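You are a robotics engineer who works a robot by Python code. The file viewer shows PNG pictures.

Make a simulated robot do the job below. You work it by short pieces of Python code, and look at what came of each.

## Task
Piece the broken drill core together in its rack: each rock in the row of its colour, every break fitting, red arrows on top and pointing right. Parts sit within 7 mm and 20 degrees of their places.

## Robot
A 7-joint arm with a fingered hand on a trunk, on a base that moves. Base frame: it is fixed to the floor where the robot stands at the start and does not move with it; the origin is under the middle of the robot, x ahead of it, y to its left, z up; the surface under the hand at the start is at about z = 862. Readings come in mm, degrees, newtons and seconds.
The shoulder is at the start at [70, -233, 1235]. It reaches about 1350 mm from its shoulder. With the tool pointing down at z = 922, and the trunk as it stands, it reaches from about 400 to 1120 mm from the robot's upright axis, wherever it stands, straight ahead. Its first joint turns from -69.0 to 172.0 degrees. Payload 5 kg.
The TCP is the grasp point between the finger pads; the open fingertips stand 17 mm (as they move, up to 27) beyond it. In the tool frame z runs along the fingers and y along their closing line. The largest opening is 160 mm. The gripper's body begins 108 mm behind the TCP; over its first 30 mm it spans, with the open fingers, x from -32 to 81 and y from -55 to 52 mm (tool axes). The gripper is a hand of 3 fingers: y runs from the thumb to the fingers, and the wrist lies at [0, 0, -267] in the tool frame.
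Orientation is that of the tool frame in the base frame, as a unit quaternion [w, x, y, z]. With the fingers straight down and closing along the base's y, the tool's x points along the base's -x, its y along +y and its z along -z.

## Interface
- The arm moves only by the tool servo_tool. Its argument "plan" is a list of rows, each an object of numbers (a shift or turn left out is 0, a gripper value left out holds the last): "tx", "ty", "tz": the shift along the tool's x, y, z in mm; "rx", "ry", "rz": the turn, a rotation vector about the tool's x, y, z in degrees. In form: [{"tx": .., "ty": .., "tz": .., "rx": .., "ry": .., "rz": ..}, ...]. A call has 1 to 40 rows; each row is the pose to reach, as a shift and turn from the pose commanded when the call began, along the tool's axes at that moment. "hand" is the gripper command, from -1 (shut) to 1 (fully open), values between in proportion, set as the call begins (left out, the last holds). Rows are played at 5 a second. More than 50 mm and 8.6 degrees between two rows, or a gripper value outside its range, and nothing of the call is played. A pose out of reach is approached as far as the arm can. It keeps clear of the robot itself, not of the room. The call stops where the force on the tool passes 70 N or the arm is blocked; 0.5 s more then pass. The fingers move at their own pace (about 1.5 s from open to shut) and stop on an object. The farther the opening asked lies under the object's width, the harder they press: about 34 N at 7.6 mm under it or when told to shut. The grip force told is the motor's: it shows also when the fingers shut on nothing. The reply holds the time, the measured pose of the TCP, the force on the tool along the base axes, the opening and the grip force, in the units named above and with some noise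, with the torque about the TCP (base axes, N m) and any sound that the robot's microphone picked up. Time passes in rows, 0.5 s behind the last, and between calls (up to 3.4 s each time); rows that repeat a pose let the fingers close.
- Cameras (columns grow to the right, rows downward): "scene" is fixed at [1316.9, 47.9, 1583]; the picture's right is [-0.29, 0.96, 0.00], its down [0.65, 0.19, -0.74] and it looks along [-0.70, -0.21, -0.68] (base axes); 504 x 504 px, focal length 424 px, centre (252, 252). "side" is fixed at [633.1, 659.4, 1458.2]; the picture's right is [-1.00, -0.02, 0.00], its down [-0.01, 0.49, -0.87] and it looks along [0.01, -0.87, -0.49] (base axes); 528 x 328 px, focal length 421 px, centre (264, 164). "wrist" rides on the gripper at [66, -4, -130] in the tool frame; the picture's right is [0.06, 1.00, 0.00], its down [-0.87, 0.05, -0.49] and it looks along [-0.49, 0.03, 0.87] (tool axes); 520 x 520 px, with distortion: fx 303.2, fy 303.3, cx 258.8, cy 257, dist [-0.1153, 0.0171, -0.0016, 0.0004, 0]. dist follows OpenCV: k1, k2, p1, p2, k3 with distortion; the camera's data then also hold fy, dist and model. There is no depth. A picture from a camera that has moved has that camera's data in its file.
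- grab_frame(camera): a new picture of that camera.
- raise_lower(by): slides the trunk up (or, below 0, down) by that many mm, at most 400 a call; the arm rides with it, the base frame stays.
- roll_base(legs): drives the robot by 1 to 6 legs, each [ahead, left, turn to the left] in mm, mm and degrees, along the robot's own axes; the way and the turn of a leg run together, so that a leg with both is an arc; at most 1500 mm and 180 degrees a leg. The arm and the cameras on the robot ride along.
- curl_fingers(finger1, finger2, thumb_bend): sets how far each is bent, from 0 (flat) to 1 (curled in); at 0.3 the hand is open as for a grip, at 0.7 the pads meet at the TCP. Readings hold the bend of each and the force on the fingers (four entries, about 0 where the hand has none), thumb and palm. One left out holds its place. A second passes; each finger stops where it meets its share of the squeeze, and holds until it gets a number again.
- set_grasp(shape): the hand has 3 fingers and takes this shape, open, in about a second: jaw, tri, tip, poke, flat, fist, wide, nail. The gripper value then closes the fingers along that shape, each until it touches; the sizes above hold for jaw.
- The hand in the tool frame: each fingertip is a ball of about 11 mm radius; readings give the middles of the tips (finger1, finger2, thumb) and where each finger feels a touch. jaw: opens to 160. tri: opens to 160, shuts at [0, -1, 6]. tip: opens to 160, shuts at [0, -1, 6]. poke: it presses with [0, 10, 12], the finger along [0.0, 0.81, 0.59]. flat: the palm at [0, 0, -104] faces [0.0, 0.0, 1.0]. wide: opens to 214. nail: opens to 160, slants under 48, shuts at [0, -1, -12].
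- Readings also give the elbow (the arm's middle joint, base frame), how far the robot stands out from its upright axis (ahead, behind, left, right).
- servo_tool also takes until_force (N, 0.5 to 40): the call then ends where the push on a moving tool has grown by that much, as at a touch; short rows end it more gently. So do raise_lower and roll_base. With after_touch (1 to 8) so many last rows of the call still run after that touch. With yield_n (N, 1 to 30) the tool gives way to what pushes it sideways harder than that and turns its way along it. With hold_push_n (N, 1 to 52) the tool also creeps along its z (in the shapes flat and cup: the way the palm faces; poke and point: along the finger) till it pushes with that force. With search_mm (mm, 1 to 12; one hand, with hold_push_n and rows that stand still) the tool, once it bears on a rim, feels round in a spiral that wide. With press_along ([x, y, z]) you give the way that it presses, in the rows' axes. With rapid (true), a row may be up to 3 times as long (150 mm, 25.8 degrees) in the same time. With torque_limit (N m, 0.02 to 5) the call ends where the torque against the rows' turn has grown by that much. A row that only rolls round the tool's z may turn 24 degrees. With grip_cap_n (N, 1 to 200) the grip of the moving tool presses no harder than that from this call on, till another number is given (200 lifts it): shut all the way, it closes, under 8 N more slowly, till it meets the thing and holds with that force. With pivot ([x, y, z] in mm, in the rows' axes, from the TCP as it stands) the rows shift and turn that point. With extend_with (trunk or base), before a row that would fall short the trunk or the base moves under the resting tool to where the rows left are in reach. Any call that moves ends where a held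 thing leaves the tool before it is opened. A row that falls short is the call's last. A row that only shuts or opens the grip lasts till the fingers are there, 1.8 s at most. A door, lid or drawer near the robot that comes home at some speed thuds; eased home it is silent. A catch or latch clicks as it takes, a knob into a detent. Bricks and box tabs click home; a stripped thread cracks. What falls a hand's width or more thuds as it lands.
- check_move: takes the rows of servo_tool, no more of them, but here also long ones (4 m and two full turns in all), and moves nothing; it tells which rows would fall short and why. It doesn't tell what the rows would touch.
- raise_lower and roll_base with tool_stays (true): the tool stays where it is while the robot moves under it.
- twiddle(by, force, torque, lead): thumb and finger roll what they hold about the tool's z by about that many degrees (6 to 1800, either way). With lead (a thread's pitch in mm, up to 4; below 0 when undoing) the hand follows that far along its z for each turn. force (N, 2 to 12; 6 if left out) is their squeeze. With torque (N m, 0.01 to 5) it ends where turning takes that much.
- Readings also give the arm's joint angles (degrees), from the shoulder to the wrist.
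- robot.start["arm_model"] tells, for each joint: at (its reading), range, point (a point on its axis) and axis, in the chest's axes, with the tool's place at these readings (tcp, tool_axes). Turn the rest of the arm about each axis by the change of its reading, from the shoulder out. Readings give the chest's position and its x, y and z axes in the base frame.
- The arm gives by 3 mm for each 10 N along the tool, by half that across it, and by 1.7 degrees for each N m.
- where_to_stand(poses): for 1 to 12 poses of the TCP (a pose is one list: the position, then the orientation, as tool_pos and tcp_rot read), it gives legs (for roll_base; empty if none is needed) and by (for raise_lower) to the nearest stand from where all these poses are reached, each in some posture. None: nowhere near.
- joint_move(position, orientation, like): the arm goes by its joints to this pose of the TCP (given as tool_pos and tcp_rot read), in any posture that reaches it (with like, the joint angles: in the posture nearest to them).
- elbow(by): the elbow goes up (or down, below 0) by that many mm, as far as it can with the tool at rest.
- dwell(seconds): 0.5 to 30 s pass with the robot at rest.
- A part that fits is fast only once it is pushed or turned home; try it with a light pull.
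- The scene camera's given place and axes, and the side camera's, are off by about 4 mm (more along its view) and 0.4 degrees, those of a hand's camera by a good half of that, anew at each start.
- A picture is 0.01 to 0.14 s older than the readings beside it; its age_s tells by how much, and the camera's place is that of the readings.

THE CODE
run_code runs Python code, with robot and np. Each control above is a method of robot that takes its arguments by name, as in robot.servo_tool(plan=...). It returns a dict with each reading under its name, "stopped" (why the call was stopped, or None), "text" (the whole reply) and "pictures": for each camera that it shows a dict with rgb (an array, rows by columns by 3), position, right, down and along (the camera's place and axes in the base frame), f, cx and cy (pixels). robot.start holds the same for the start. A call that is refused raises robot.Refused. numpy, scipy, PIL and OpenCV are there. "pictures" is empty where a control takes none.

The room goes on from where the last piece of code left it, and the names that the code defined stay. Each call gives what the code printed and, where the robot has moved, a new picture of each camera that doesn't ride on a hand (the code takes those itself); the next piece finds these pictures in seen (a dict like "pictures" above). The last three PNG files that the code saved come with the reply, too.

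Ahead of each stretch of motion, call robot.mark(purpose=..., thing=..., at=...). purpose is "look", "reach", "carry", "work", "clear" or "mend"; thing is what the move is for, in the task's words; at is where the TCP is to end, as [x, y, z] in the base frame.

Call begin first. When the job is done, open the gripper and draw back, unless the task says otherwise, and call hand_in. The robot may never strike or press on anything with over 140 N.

Request:
begin()

```text
The code runs in /workdir/runs/start0.
time_s: 0.0
tool_pos: [621.4, -310.9, 1126.2]
tcp_rot: [0.001, 0.001, 1.0, 0.0]
ft_force: [0.0, 0.1, -0.6]
torque: [0.04, -0.02, 0.01]
width: 159.9
grasp_force: 0.0
shape: jaw
bend: [0.3, 0.3, 0.3]
finger forces: [0.1, 0.0, 0.1, 0.0, 0.0, 0.0]
fingertips: [[14.8, 90.6, 7.4], [-15.2, 89.2, 7.4], [-0.1, -91.2, 4.9]]
joint angles: [-24.1, 142.5, 31.1, 122.6, -57.3, 34.9, 68.9]
elbow: [287.5, -561.2, 1639.4]
trunk travel left (down, up): [-625.0, 315.0]
robot x, y, heading: [-0.5, -0.5, 0.1]
stands out: [684.0, 280.0, 280.0, 664.0]
chest position: [4.6, -4.4, 1234.2]
chest axes: [[1.0, 0.0, -0.0032], [0.0, 1.0, 0.0042], [0.0032, -0.0042, 1.0]]
at 0 s; pictures: scene, side
```

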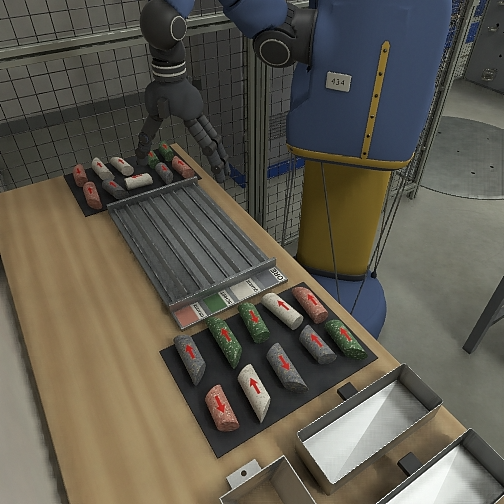

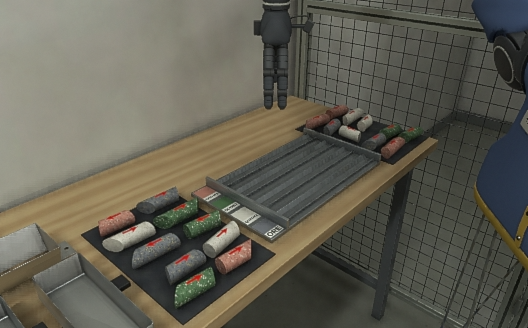

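```python
import numpy as np, cv2
from PIL import Image
print(robot.start.keys())
for k,v in robot.start.items():
    if k not in ('pictures',): print(k, v if k!='text' else '')
P=robot.start['pictures']
for c in P: print(c,{k:v for k,v in P[c].items() if k!='rgb'})
w=robot.grab_frame(camera='wrist')
print(w.keys())
print({k:v for k,v in w['pictures']['wrist'].items() if k!='rgb'})
def up(im,s,box=None,name='a.png'):
    if box: im=im[box[1]:box[3],box[0]:box[2]]
    Image.fromarray(cv2.resize(im,None,fx=s,fy=s,interpolation=cv2.INTER_CUBIC)).save(name)
up(w['pictures']['wrist']['rgb'],2,name='w0.png')
up(P['scene']['rgb'],2.5,name='sc.png')
up(P['side']['rgb'],2.5,name='si.png')
```

```text
dict_keys(['stopped', 'text', 'time_s', 'tool_pos', 'tcp_rot', 'ft_force', 'torque', 'width', 'grasp_force', 'shape', 'bend', 'finger forces', 'fingertips', 'joint angles', 'elbow', 'trunk travel left (down, up)', 'robot x, y, heading', 'stands out', 'chest position', 'chest axes', 'pictures', 'arm_model'])
stopped None
text 
time_s 0.0
tool_pos [621.4, -310.9, 1126.2]
tcp_rot [0.001, 0.001, 1.0, 0.0]
ft_force [0.0, 0.1, -0.6]
torque [0.04, -0.02, 0.01]
width 159.9
grasp_force 0.0
shape jaw
bend [0.3, 0.3, 0.3]
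finger forces [0.1, 0.0, 0.1, 0.0, 0.0, 0.0]
fingertips [[14.8, 90.6, 7.4], [-15.2, 89.2, 7.4], [-0.1, -91.2, 4.9]]
joint angles [-24.1, 142.5, 31.1, 122.6, -57.3, 34.9, 68.9]
elbow [287.5, -561.2, 1639.4]
trunk travel left (down, up) [-625.0, 315.0]
robot x, y, heading [-0.5, -0.5, 0.1]
stands out [684.0, 280.0, 280.0, 664.0]
chest position [4.6, -4.4, 1234.2]
chest axes [[1.0, 0.0, -0.0032], [0.0, 1.0, 0.0042], [0.0032, -0.0042, 1.0]]
arm_model {'at': [-24.13, 142.47, 31.08, 122.61, -57.34, 34.94, 68.92], 'range': [[-66.0, 170.0], [-23.0, 147.0], [-147.0, 147.0], [2.0, 144.0], [-84.0, 84.0], [-115.0, 115.0], [-172.0, 172.0]], 'point': [[66.0, -140.1, 1.3], [66.0, -228.0, 1.7], [120.2, -330.1, 124.3], [281.0, -553.0, 407.9], [561.5, -279.2, 241.4], [612.3, -299.2, 164.6], [612.6, -299.6, 109.6]], 'axis': [[0.0, -1.0, 0.0042], [-0.914, 0.0017, 0.4058], [0.3218, -0.6061, 0.7274], [-0.2601, 0.6821, 0.6834], [0.7617, -0.2901, 0.5794], [0.3593, 0.9332, -0.0051], [0.0058, -0.0077, -1.0]], 'slides': [False, False, False, False, False, False, False], 'tcp': [613.8, -301.2, -102.1], 'tool_axes': [[-1.0, -0.0004, -0.0058], [-0.0004, 1.0, -0.0077], [0.0058, -0.0077, -1.0]]}
scene {'position': array([1316.9,   47.9, 1583. ]), 'right': array([-0.2856,  0.9584,  0.    ]), 'down': array([ 0.6496,  0.1936, -0.7352]), 'along': array([-0.7046, -0.2099, -0.6779]), 'f': 424.3, 'cx': 252.0, 'cy': 252.0, 'age_s': 0.043}
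wrist {'position': array([ 556.5, -315.2, 1254.1]), 'right': array([-6.25e-02,  9.98e-01,  2.00e-04]), 'down': array([0.8697, 0.0543, 0.4906]), 'along': array([ 0.4897,  0.0309, -0.8714]), 'f': 303.2, 'cx': 258.8, 'cy': 257.0, 'fy': 303.3, 'dist': array([-0.1153,  0.0171, -0.0016,  0.0004,  0.    ]), 'model': 'radial', 'age_s': 0.029}
side {'position': array([ 633.1,  659.4, 1458.2]), 'right': array([-0.9999, -0.0151,  0.    ]), 'down': array([-0.0074,  0.4883, -0.8726]), 'along': array([ 0.0132, -0.8725, -0.4884]), 'f': 421.3, 'cx': 264.0, 'cy': 164.0, 'age_s': 0.038}
dict_keys(['stopped', 'text', 'taken', 'pictures'])
{'position': array([ 556.5, -315.2, 1254.1]), 'right': array([-6.25e-02,  9.98e-01,  2.00e-04]), 'down': array([0.8697, 0.0543, 0.4906]), 'along': array([ 0.4897,  0.0309, -0.8714]), 'f': 303.2, 'cx': 258.8, 'cy': 257.0, 'fy': 303.3, 'dist': array([-0.1153,  0.0171, -0.0016,  0.0004,  0.    ]), 'model': 'radial', 'age_s': 0.029}
at 0 s; pictures: w0.png, sc.png, si.png
```

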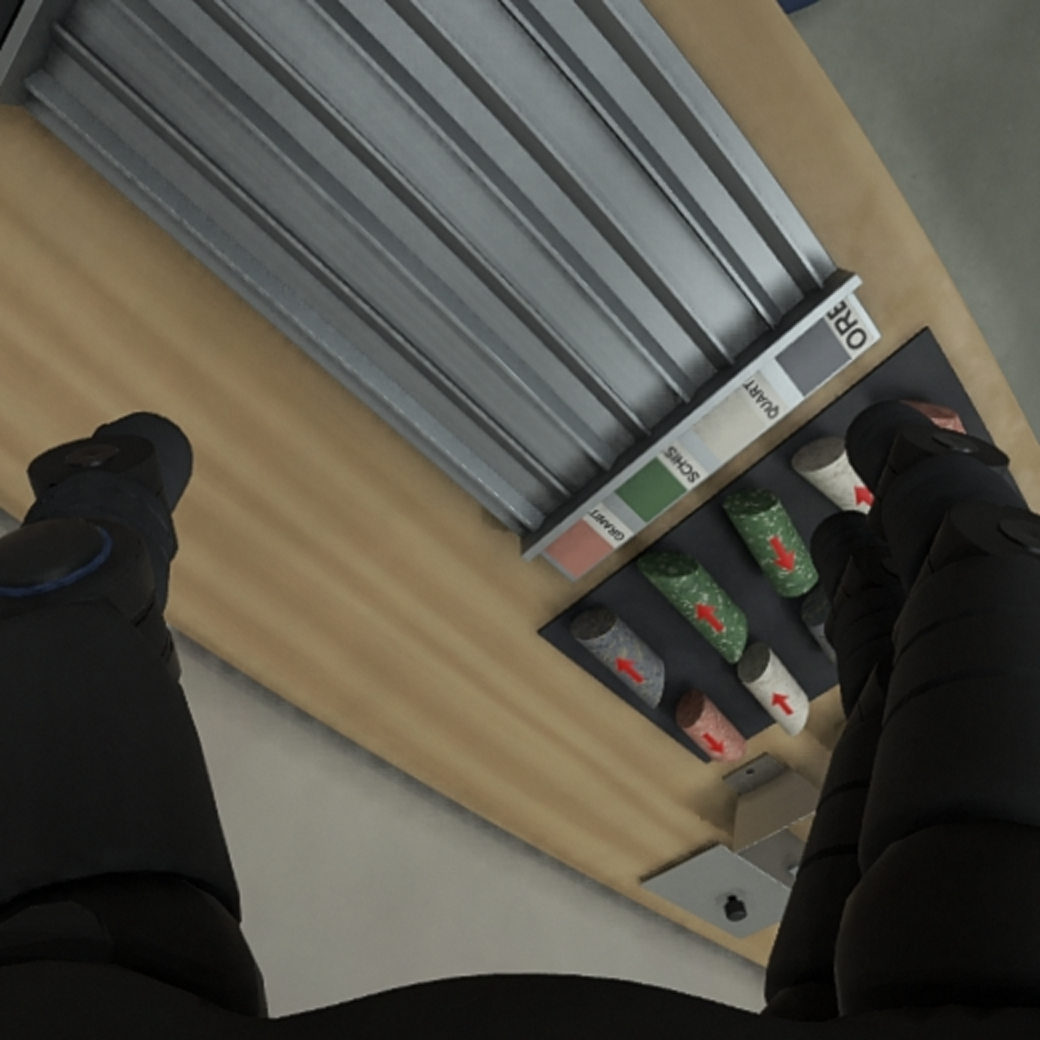

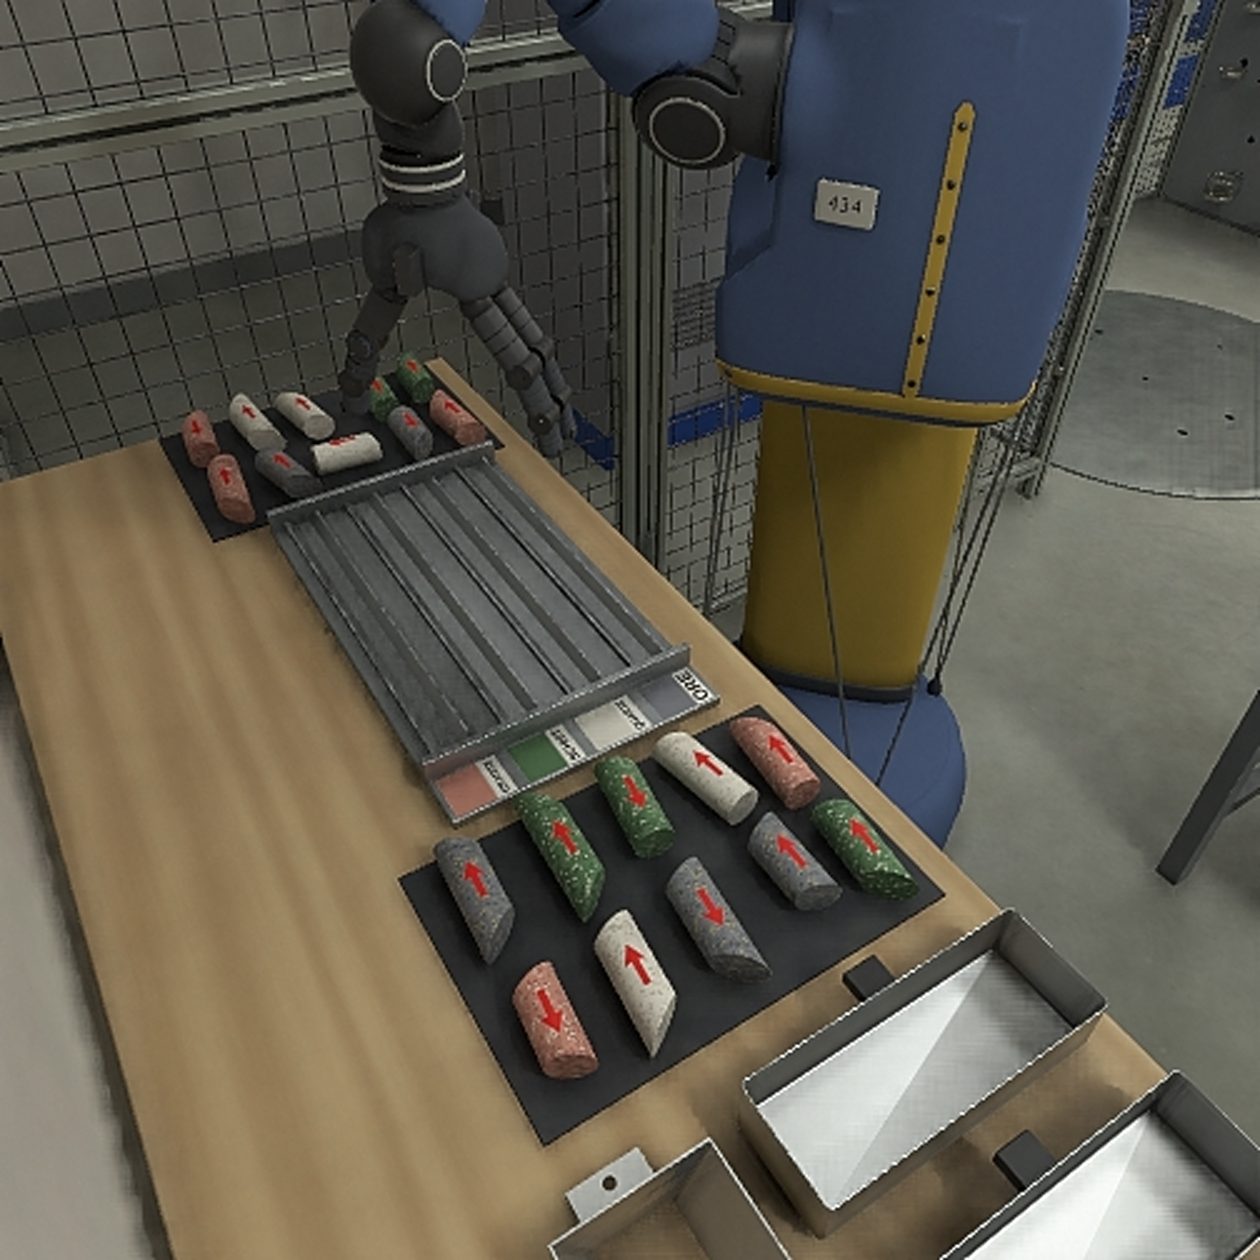

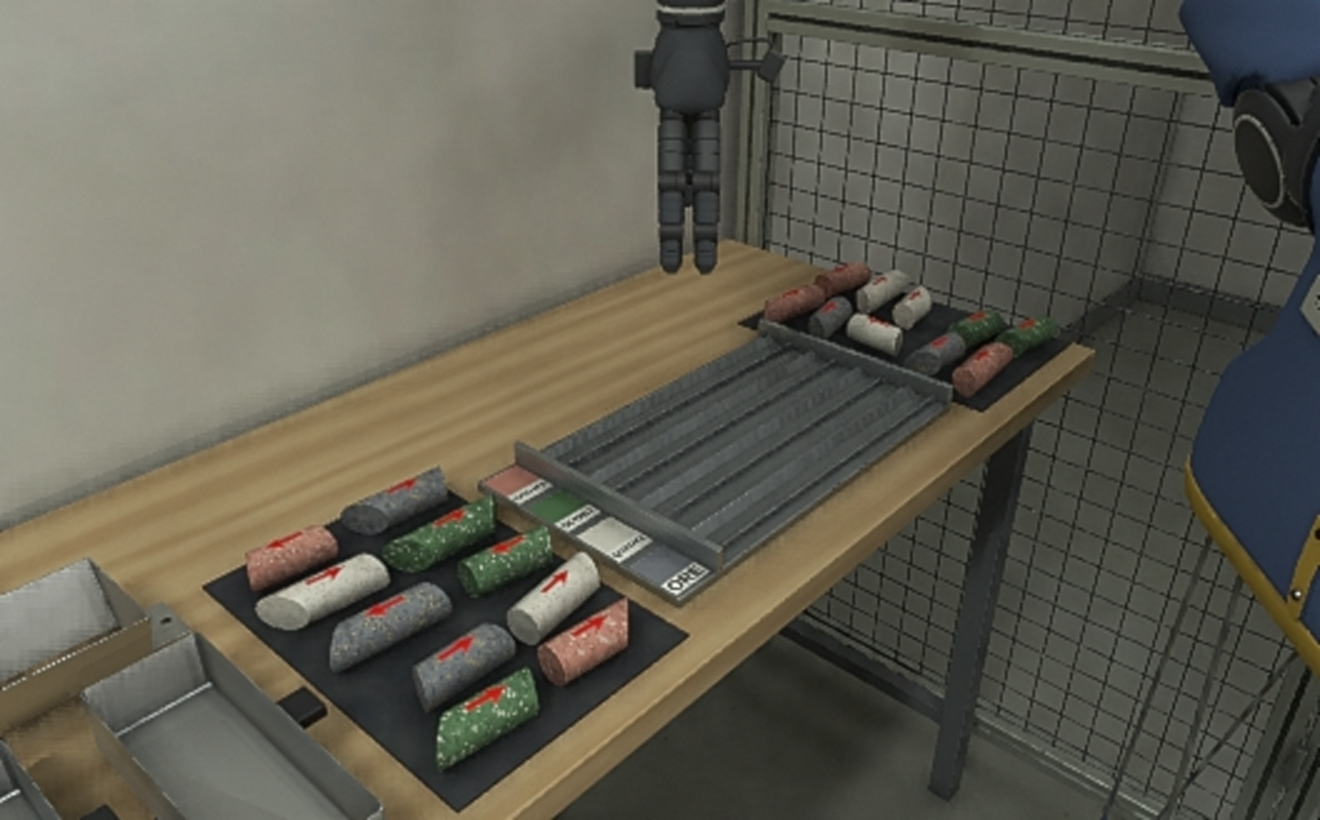

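```python
from scipy.spatial.transform import Rotation as Rot
def grab(cam,n=8):
    ims=[];c=None
    for i in range(n):
        r=robot.grab_frame(camera=cam)['pictures'][cam]; ims.append(r['rgb'].astype(np.float32)); c=r
    c=dict(c); c['rgb']=np.clip(np.mean(ims,0)+.5,0,255).astype(np.uint8); c['f32']=np.mean(ims,0); c['sd']=np.std(ims,0).mean(); return c
def camR(c): return np.array([c['right'],c['down'],c['along']],float)
def proj(c,X):
    X=np.asarray(X,float); p=(X-c['position'])@camR(c).T
    x=p[...,0]/p[...,2]; y=p[...,1]/p[...,2]
    if 'dist' in c:
        k1,k2,p1,p2,k3=c['dist']; r2=x*x+y*y; d=1+k1*r2+k2*r2*r2+k3*r2**3
        x,y=x*d+2*p1*x*y+p2*(r2+2*x*x), y*d+p1*(r2+2*y*y)+2*p2*x*y
    return np.stack([c['f']*x+c['cx'],c.get('fy',c['f'])*y+c['cy']],-1)
def ray(c,uv):
    uv=np.asarray(uv,float); sh=uv.shape[:-1]; uv=uv.reshape(-1,2)
    xd=(uv[:,0]-c['cx'])/c['f']; yd=(uv[:,1]-c['cy'])/c.get('fy',c['f']); x=xd.copy(); y=yd.copy()
    if 'dist' in c:
        k1,k2,p1,p2,k3=c['dist']
        for i in range(25):
            r2=x*x+y*y; d=1+k1*r2+k2*r2*r2+k3*r2**3
            x,y=(xd-2*p1*x*y-p2*(r2+2*x*x))/d,(yd-p1*(r2+2*y*y)-2*p2*x*y)/d
    d=np.stack([x,y,np.ones_like(x)],-1)@camR(c); d/=np.linalg.norm(d,axis=-1,keepdims=True)
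    return d.reshape(sh+(3,))
def onz(c,uv,z):
    d=ray(c,uv); t=(z-c['position'][2])/d[...,2]; return c['position']+d*t[...,None]
def tri(obs):
    A=np.zeros((3,3));b=np.zeros(3)
    for c,uv in obs:
        d=ray(c,uv); M=np.eye(3)-np.outer(d,d); A+=M; b+=M@c['position']
    X=np.linalg.solve(A,b); return X,[np.round(proj(c,X)-uv,1) for c,uv in obs]
S0=grab('scene',16); D0=grab('side',16); W0=grab('wrist',16)
print(S0['sd'],D0['sd'],W0['sd'])
up(S0['rgb'],6,(150,270,390,470),'a.png')
up(S0['rgb'],8,(55,130,215,230),'b.png')
up(D0['rgb'],6,(70,170,300,328),'c.png')
```

```text
0.7469349 0.7443942 2.143949
at 0 s; pictures: a.png, b.png, c.png
```

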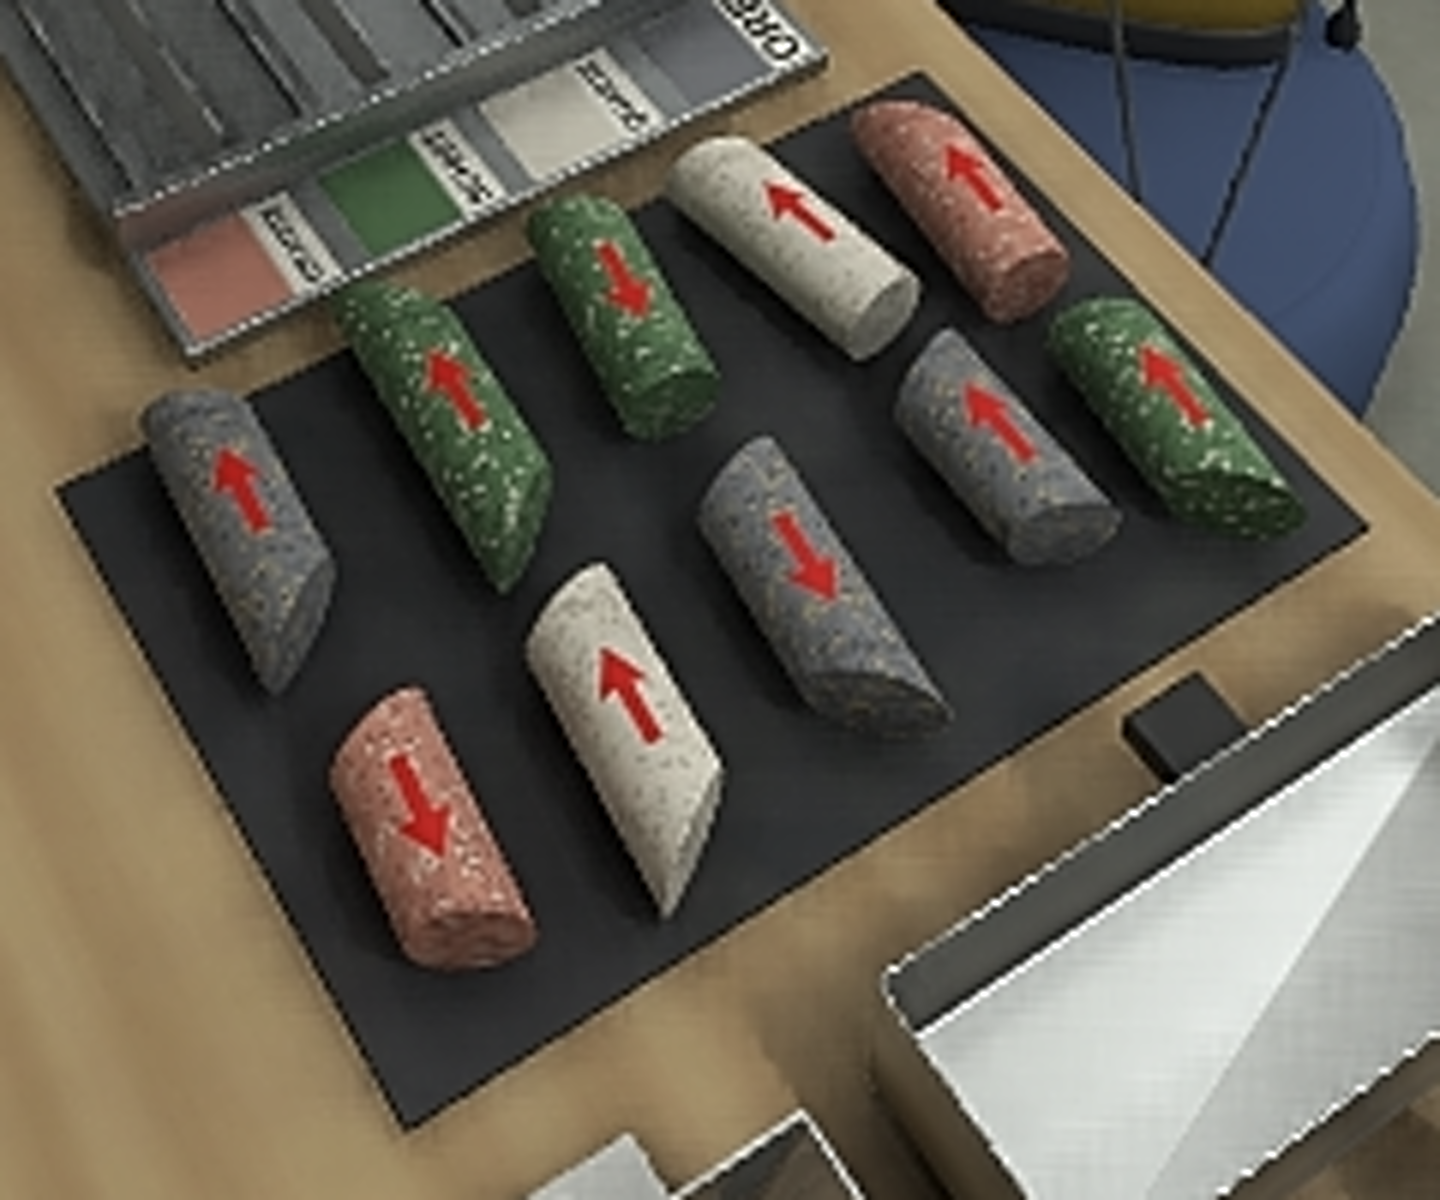

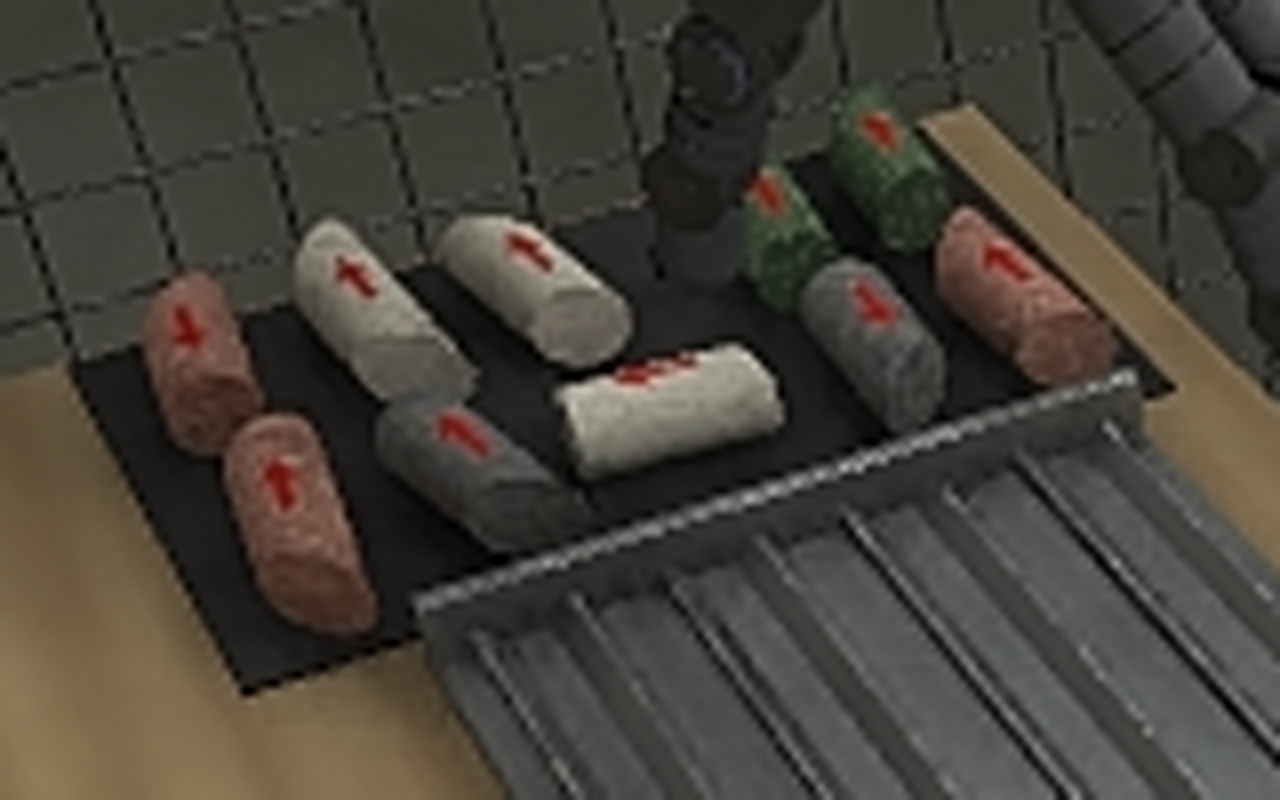

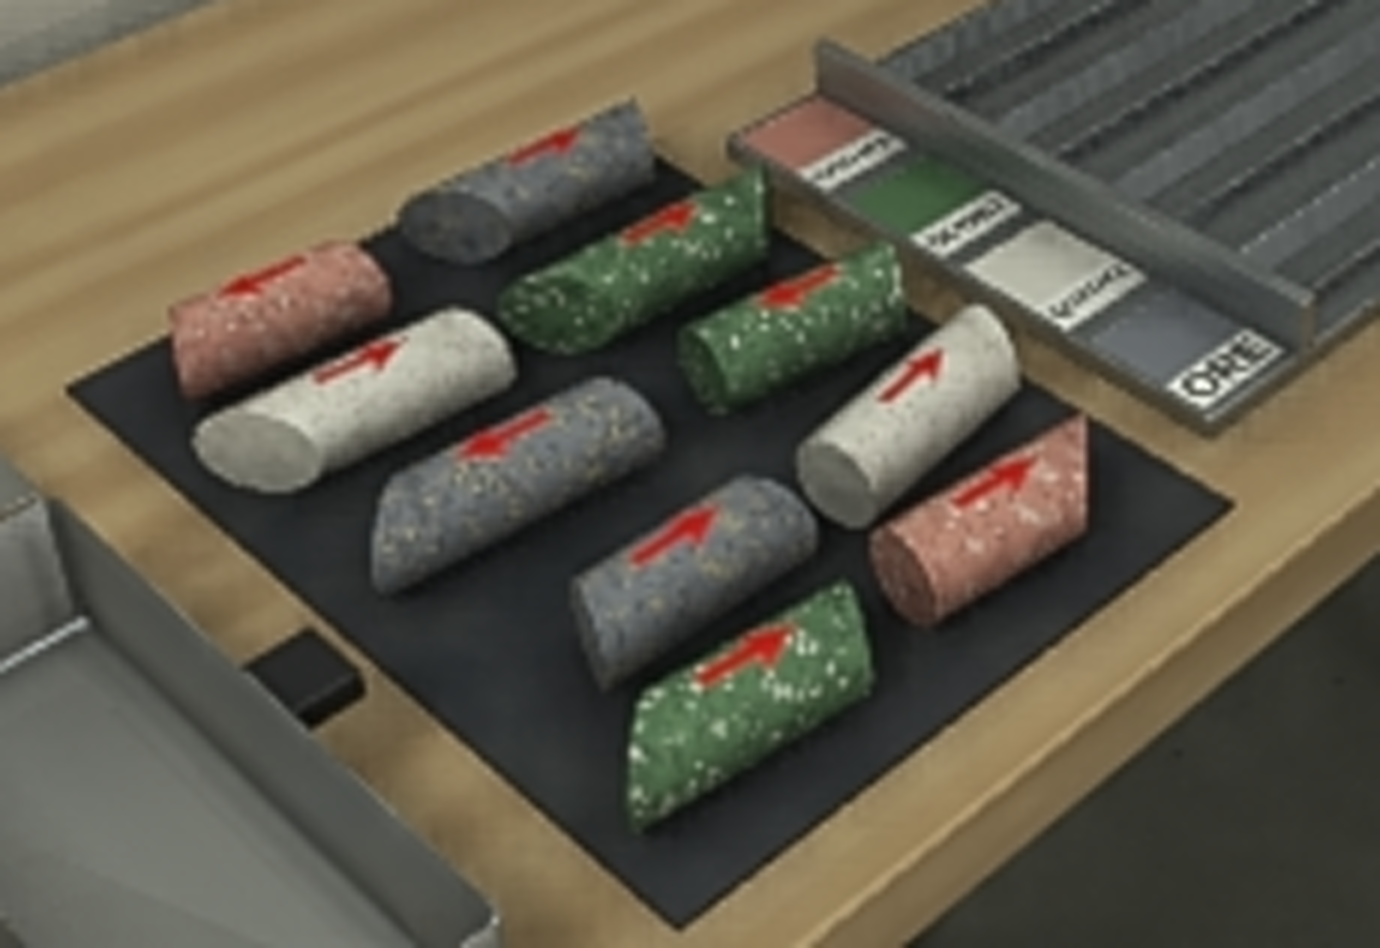

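```python
A=np.array
print(tri([(S0,A([159.2,351.7])),(W0,A([268.5,315.5]))]))
print(tri([(S0,A([303,281.7])),(D0,A([275.8,254.5])),(W0,A([463.5,163]))]))
print(tri([(S0,A([378.3,357.8])),(D0,A([183,325]))]))
print(tri([(S0,A([218,458.7])),(D0,A([80.8,235]))]))
up(D0['rgb'],8,(285,95,445,175),'a.png')
up(W0['rgb'],4,(240,110,520,400),'b.png')
up(S0['rgb'],6,(95,165,300,340),'c.png')
```

```text
(array([ 896.22179243, -275.53760979,  851.27063156]), [array([-0.8, -0. ]), array([ 0.9, -0.3])])
(array([618.66298351, -31.65086375, 850.6206565 ]), [array([ 1. , -0.4]), array([-0.2, -0.2]), array([-1.8,  0.3])])
(array([782.88836552, 153.40651009, 849.76298519]), [array([0.1, 0.2]), array([ 0.1, -0.2])])
(array([1059.19174526,  -87.86157219,  852.17787669]), [array([ 0., -0.]), array([-0.,  0.])])
at 0 s; pictures: a.png, b.png, c.png
```

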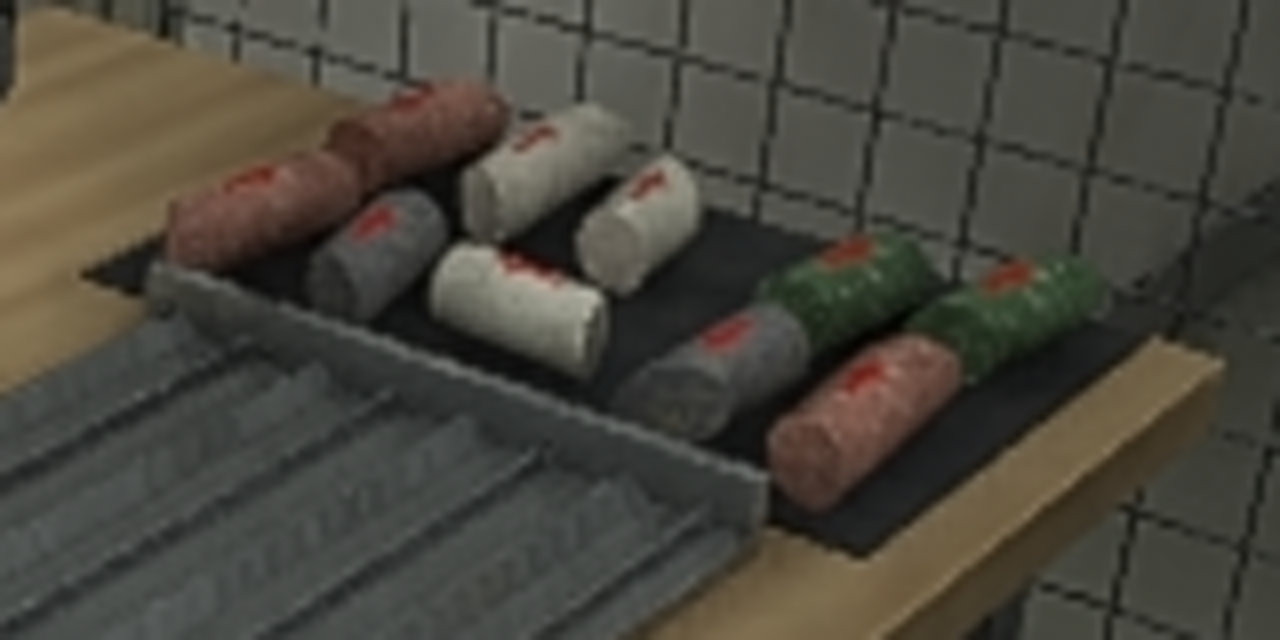

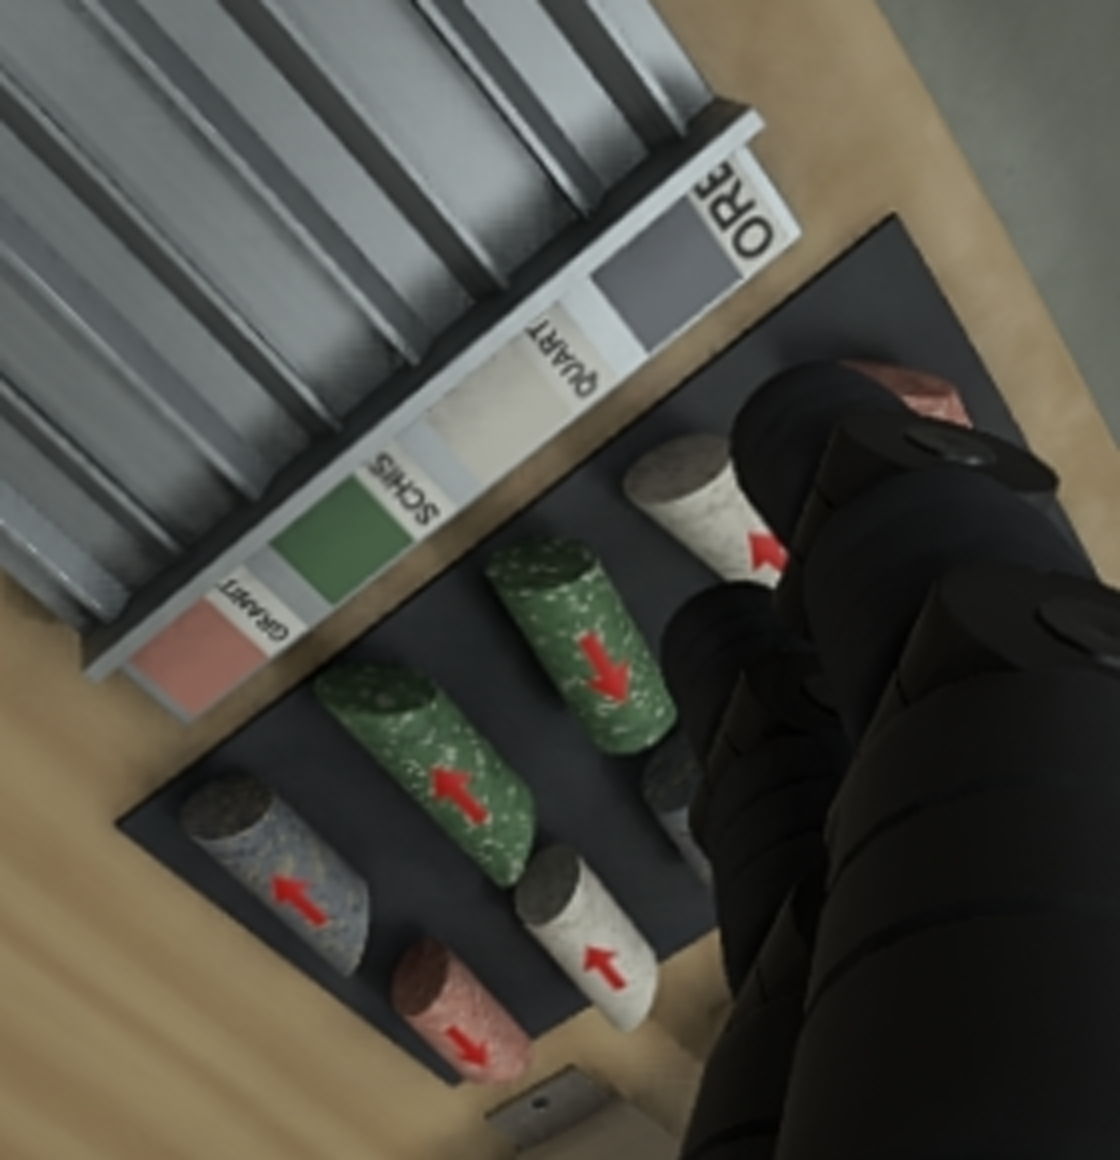

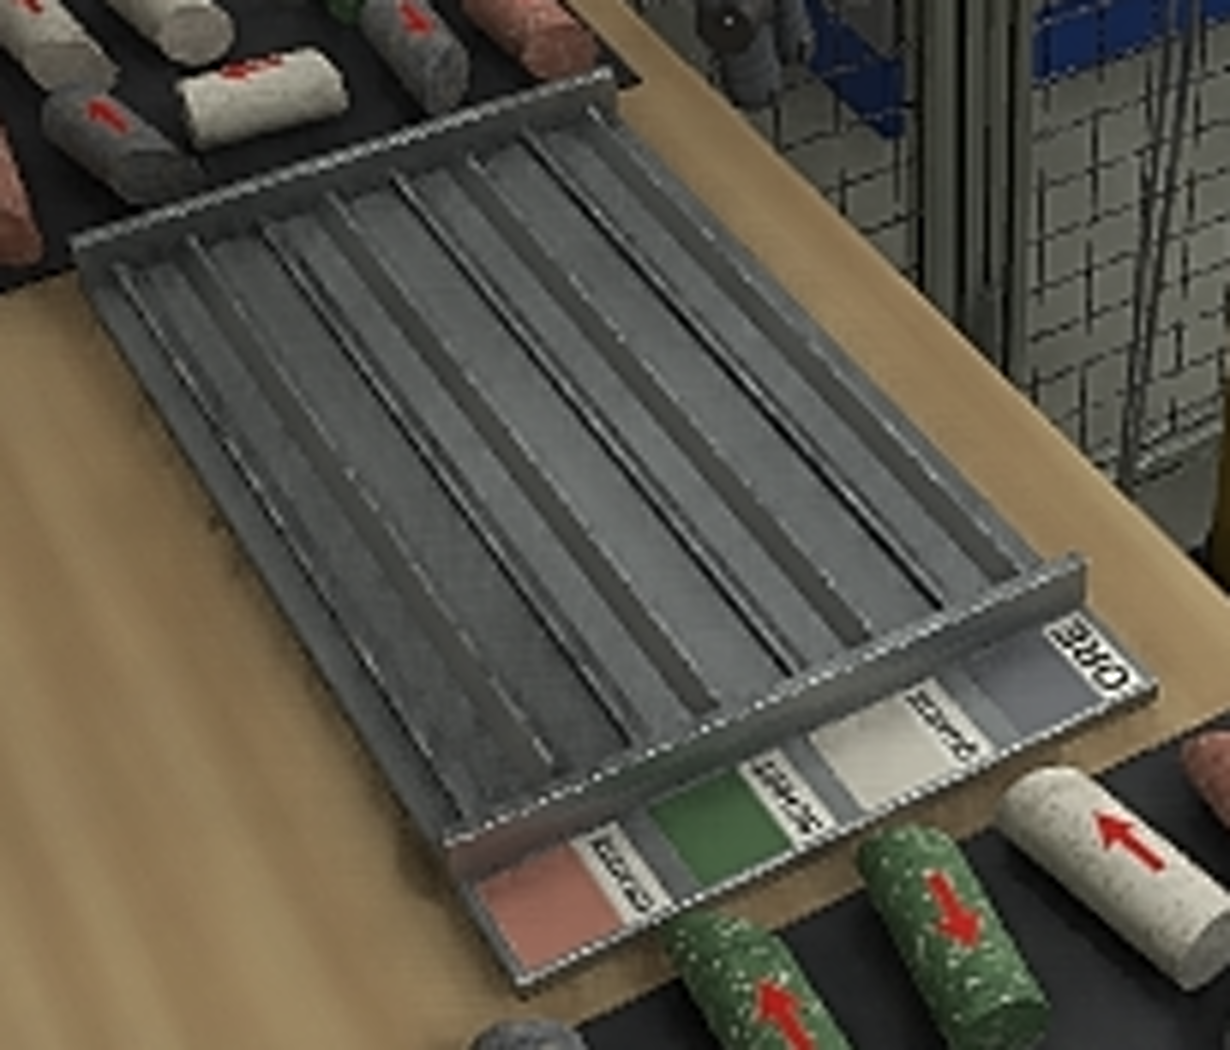

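```python
th=np.radians(-41.2)
Vv=A([np.cos(th),np.sin(th),0]); Uu=A([np.sin(th),-np.cos(th),0]); Zz=A([0,0,1.])
TB=np.stack([Uu,Vv,Zz],1)  # table->base
def t2b(p): return np.asarray(p,float)@TB.T
def b2t(p): return np.asarray(p,float)@TB
for p in [[896.2,-275.5,851],[618.7,-31.6,851],[782.9,153.4,850],[1059.2,-87.9,852],[621.4,-310.9,1126]]: print(b2t(p))
def ortho(c,z,u0,u1,v0,v1,s=1.0,grid=50):
    uu,vv=np.meshgrid(u0+(np.arange(int((u1-u0)*s))+.5)/s, v1-(np.arange(int((v1-v0)*s))+.5)/s)
    X=t2b(np.stack([uu,vv,np.full_like(uu,z)],-1)); px=proj(c,X)-0.5
    im=cv2.remap(c['rgb'],px[...,0].astype(np.float32),px[...,1].astype(np.float32),cv2.INTER_CUBIC)
    p=(X-c['position'])@camR(c).T
    im[(p[...,2]<=0)|(np.hypot(p[...,0],p[...,1])>1.6*p[...,2])]=0
    if grid:
        for u in range(int(np.ceil(u0/grid))*grid,int(u1),grid):
            x=int((u-u0)*s); cv2.line(im,(x,0),(x,8),(255,255,0),1); cv2.putText(im,str(u),(x-14,20),0,0.35,(255,255,0),1)
            for v in range(int(np.ceil(v0/grid))*grid,int(v1),grid): cv2.circle(im,(x,int((v1-v)*s)),1,(0,255,255),-1)
        for v in range(int(np.ceil(v0/grid))*grid,int(v1),grid):
            y=int((v1-v)*s); cv2.line(im,(0,y),(8,y),(255,255,0),1); cv2.putText(im,str(v),(10,y+4),0,0.35,(255,255,0),1)
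    return im
def save(im,n): Image.fromarray(im).save(n)
save(np.vstack([ortho(S0,862,-700,550,420,920,1.2),ortho(D0,862,-700,550,420,920,1.2)]),'a.png')
save(ortho(W0,862,-700,250,420,920,1.6),'b.png')
```

```text
[-383.02718676  855.78318762  851.        ]
[-383.75485785  486.33369107  851.        ]
[-631.10842535  488.02266899  850.        ]
[-631.54660567  854.85667505  852.        ]
[-175.38383534  672.33717754 1126.        ]
at 0 s; pictures: a.png, b.png
```

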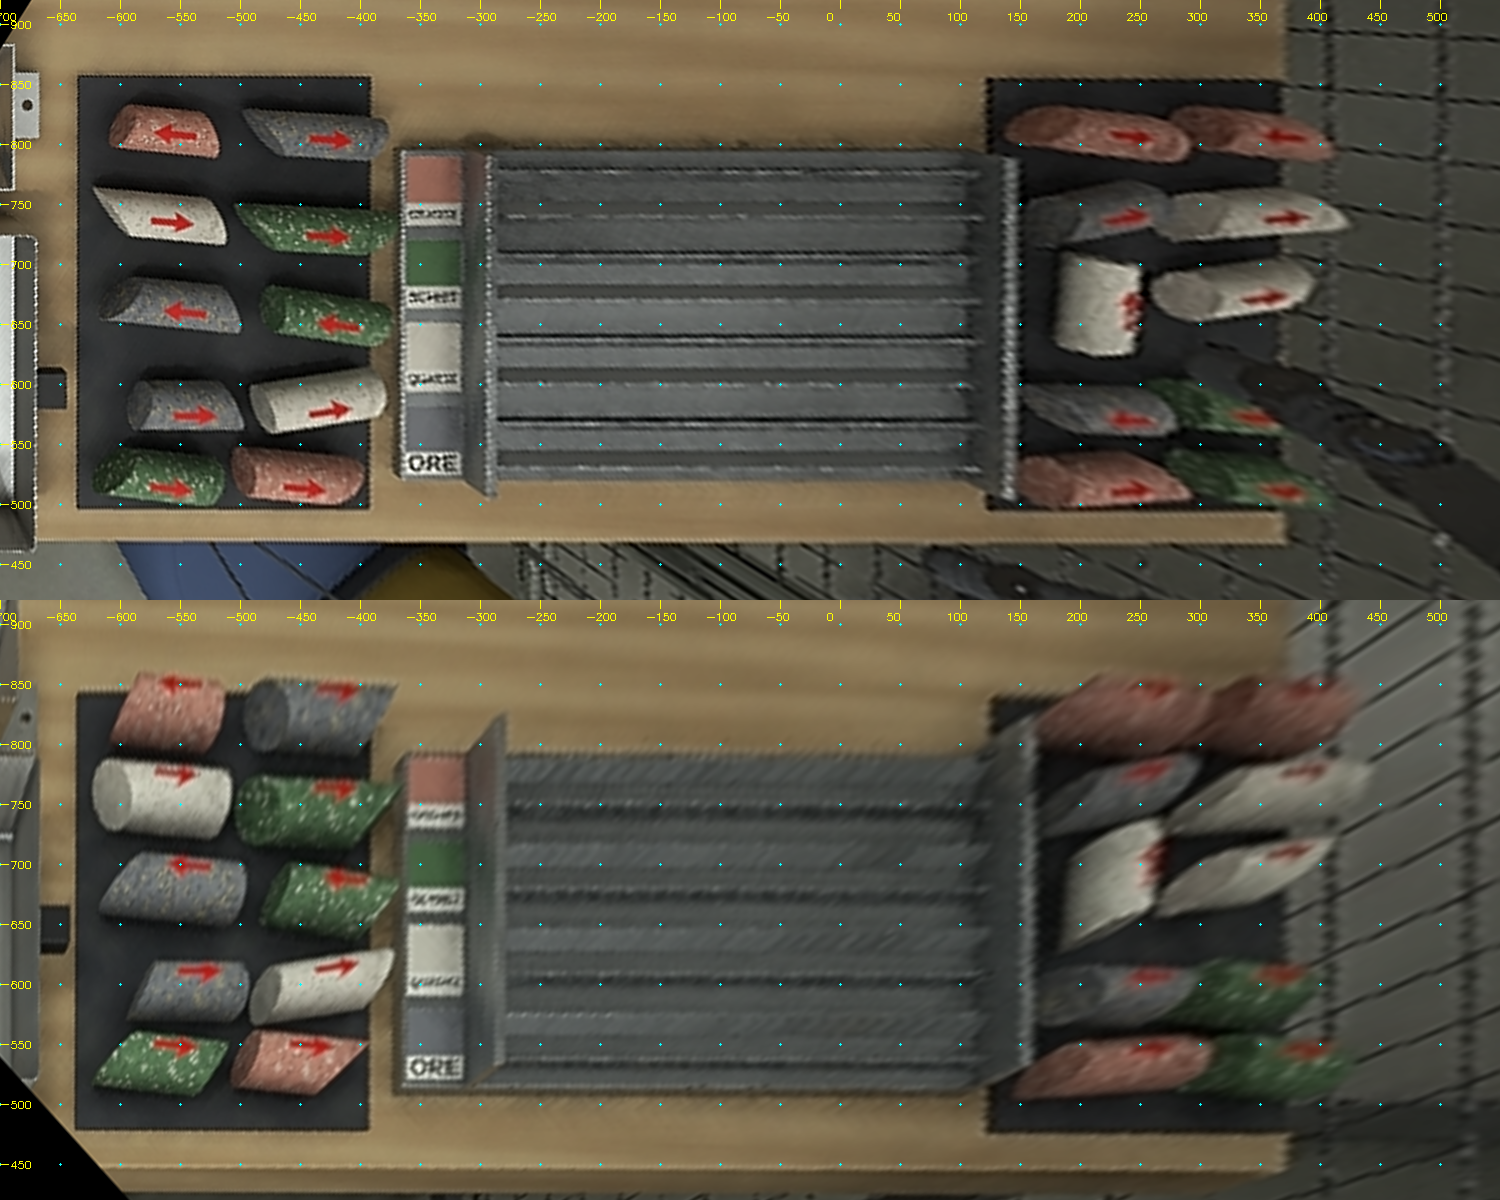

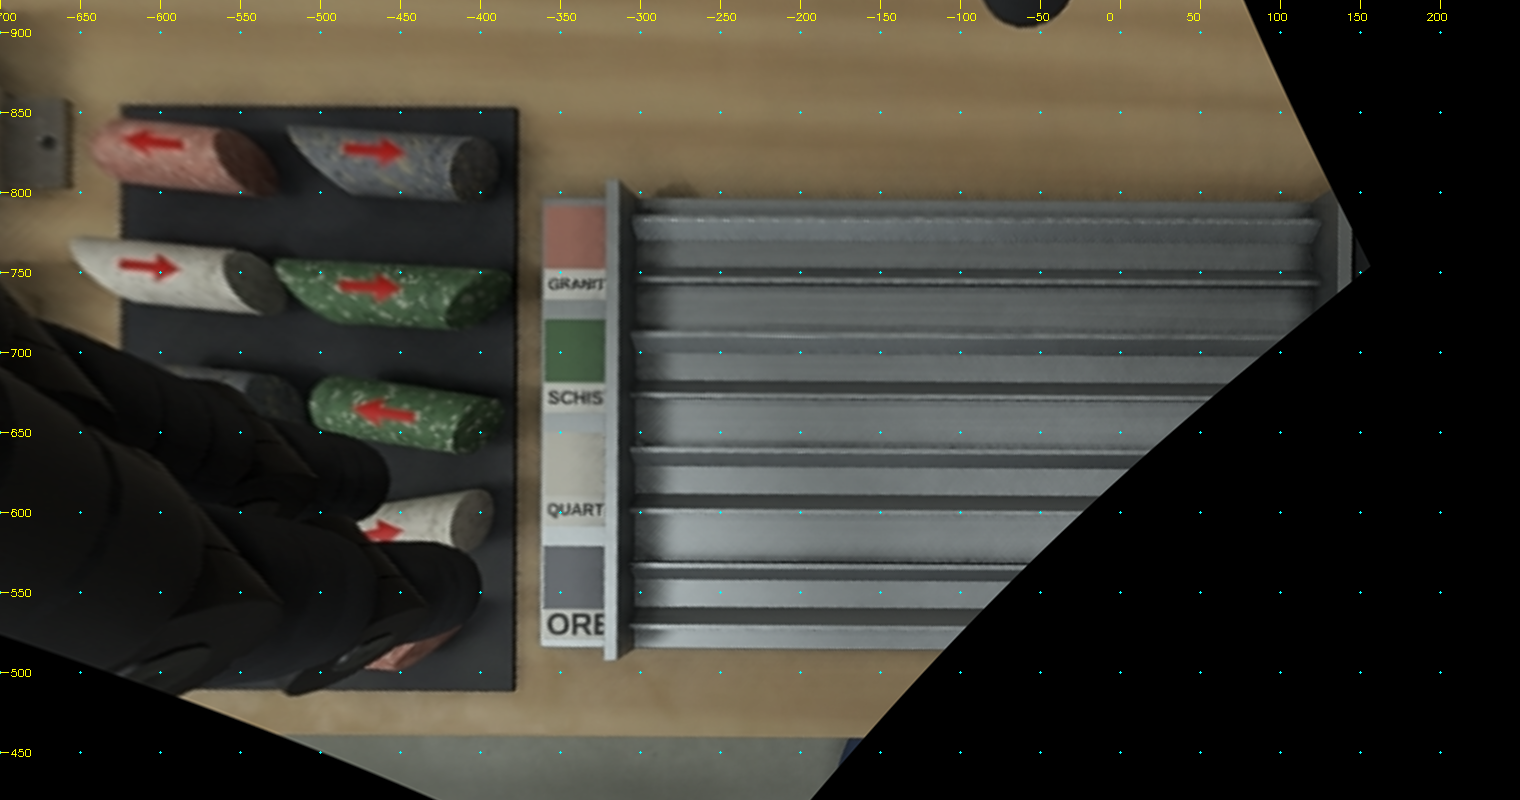

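```python
up(S0['rgb'],4,(0,0,300,260),'a.png')
up(D0['rgb'],4,(270,0,528,328),'b.png')
for uv in [(1030,495),(1047,462),(700,600),(1172,882)]:
    print(uv,b2t(onz(S0,A(uv)/2.5,0)).round())
for uv in [(770,640),(1130,800),(945,795),(975,735)]:
    print(uv,b2t(onz(D0,A(uv)/2.5,0)).round())
print(b2t(S0['position']),b2t(D0['position']))
```

```text
(1030, 495) [  435. -1091.     0.]
(1047, 462) [  516. -1245.     0.]
(700, 600) [ 549. -144.    0.]
(1172, 882) [-507. -412.    0.]
(770, 640) [458. 978.   0.]
(1130, 800) [547. 280.   0.]
(945, 795) [345. 519.   0.]
(975, 735) [504. 546.   0.]
[-903.46882417  959.30396839 1583.        ] [-913.15868813   42.01404882 1458.2       ]
at 0 s; pictures: a.png, b.png
```

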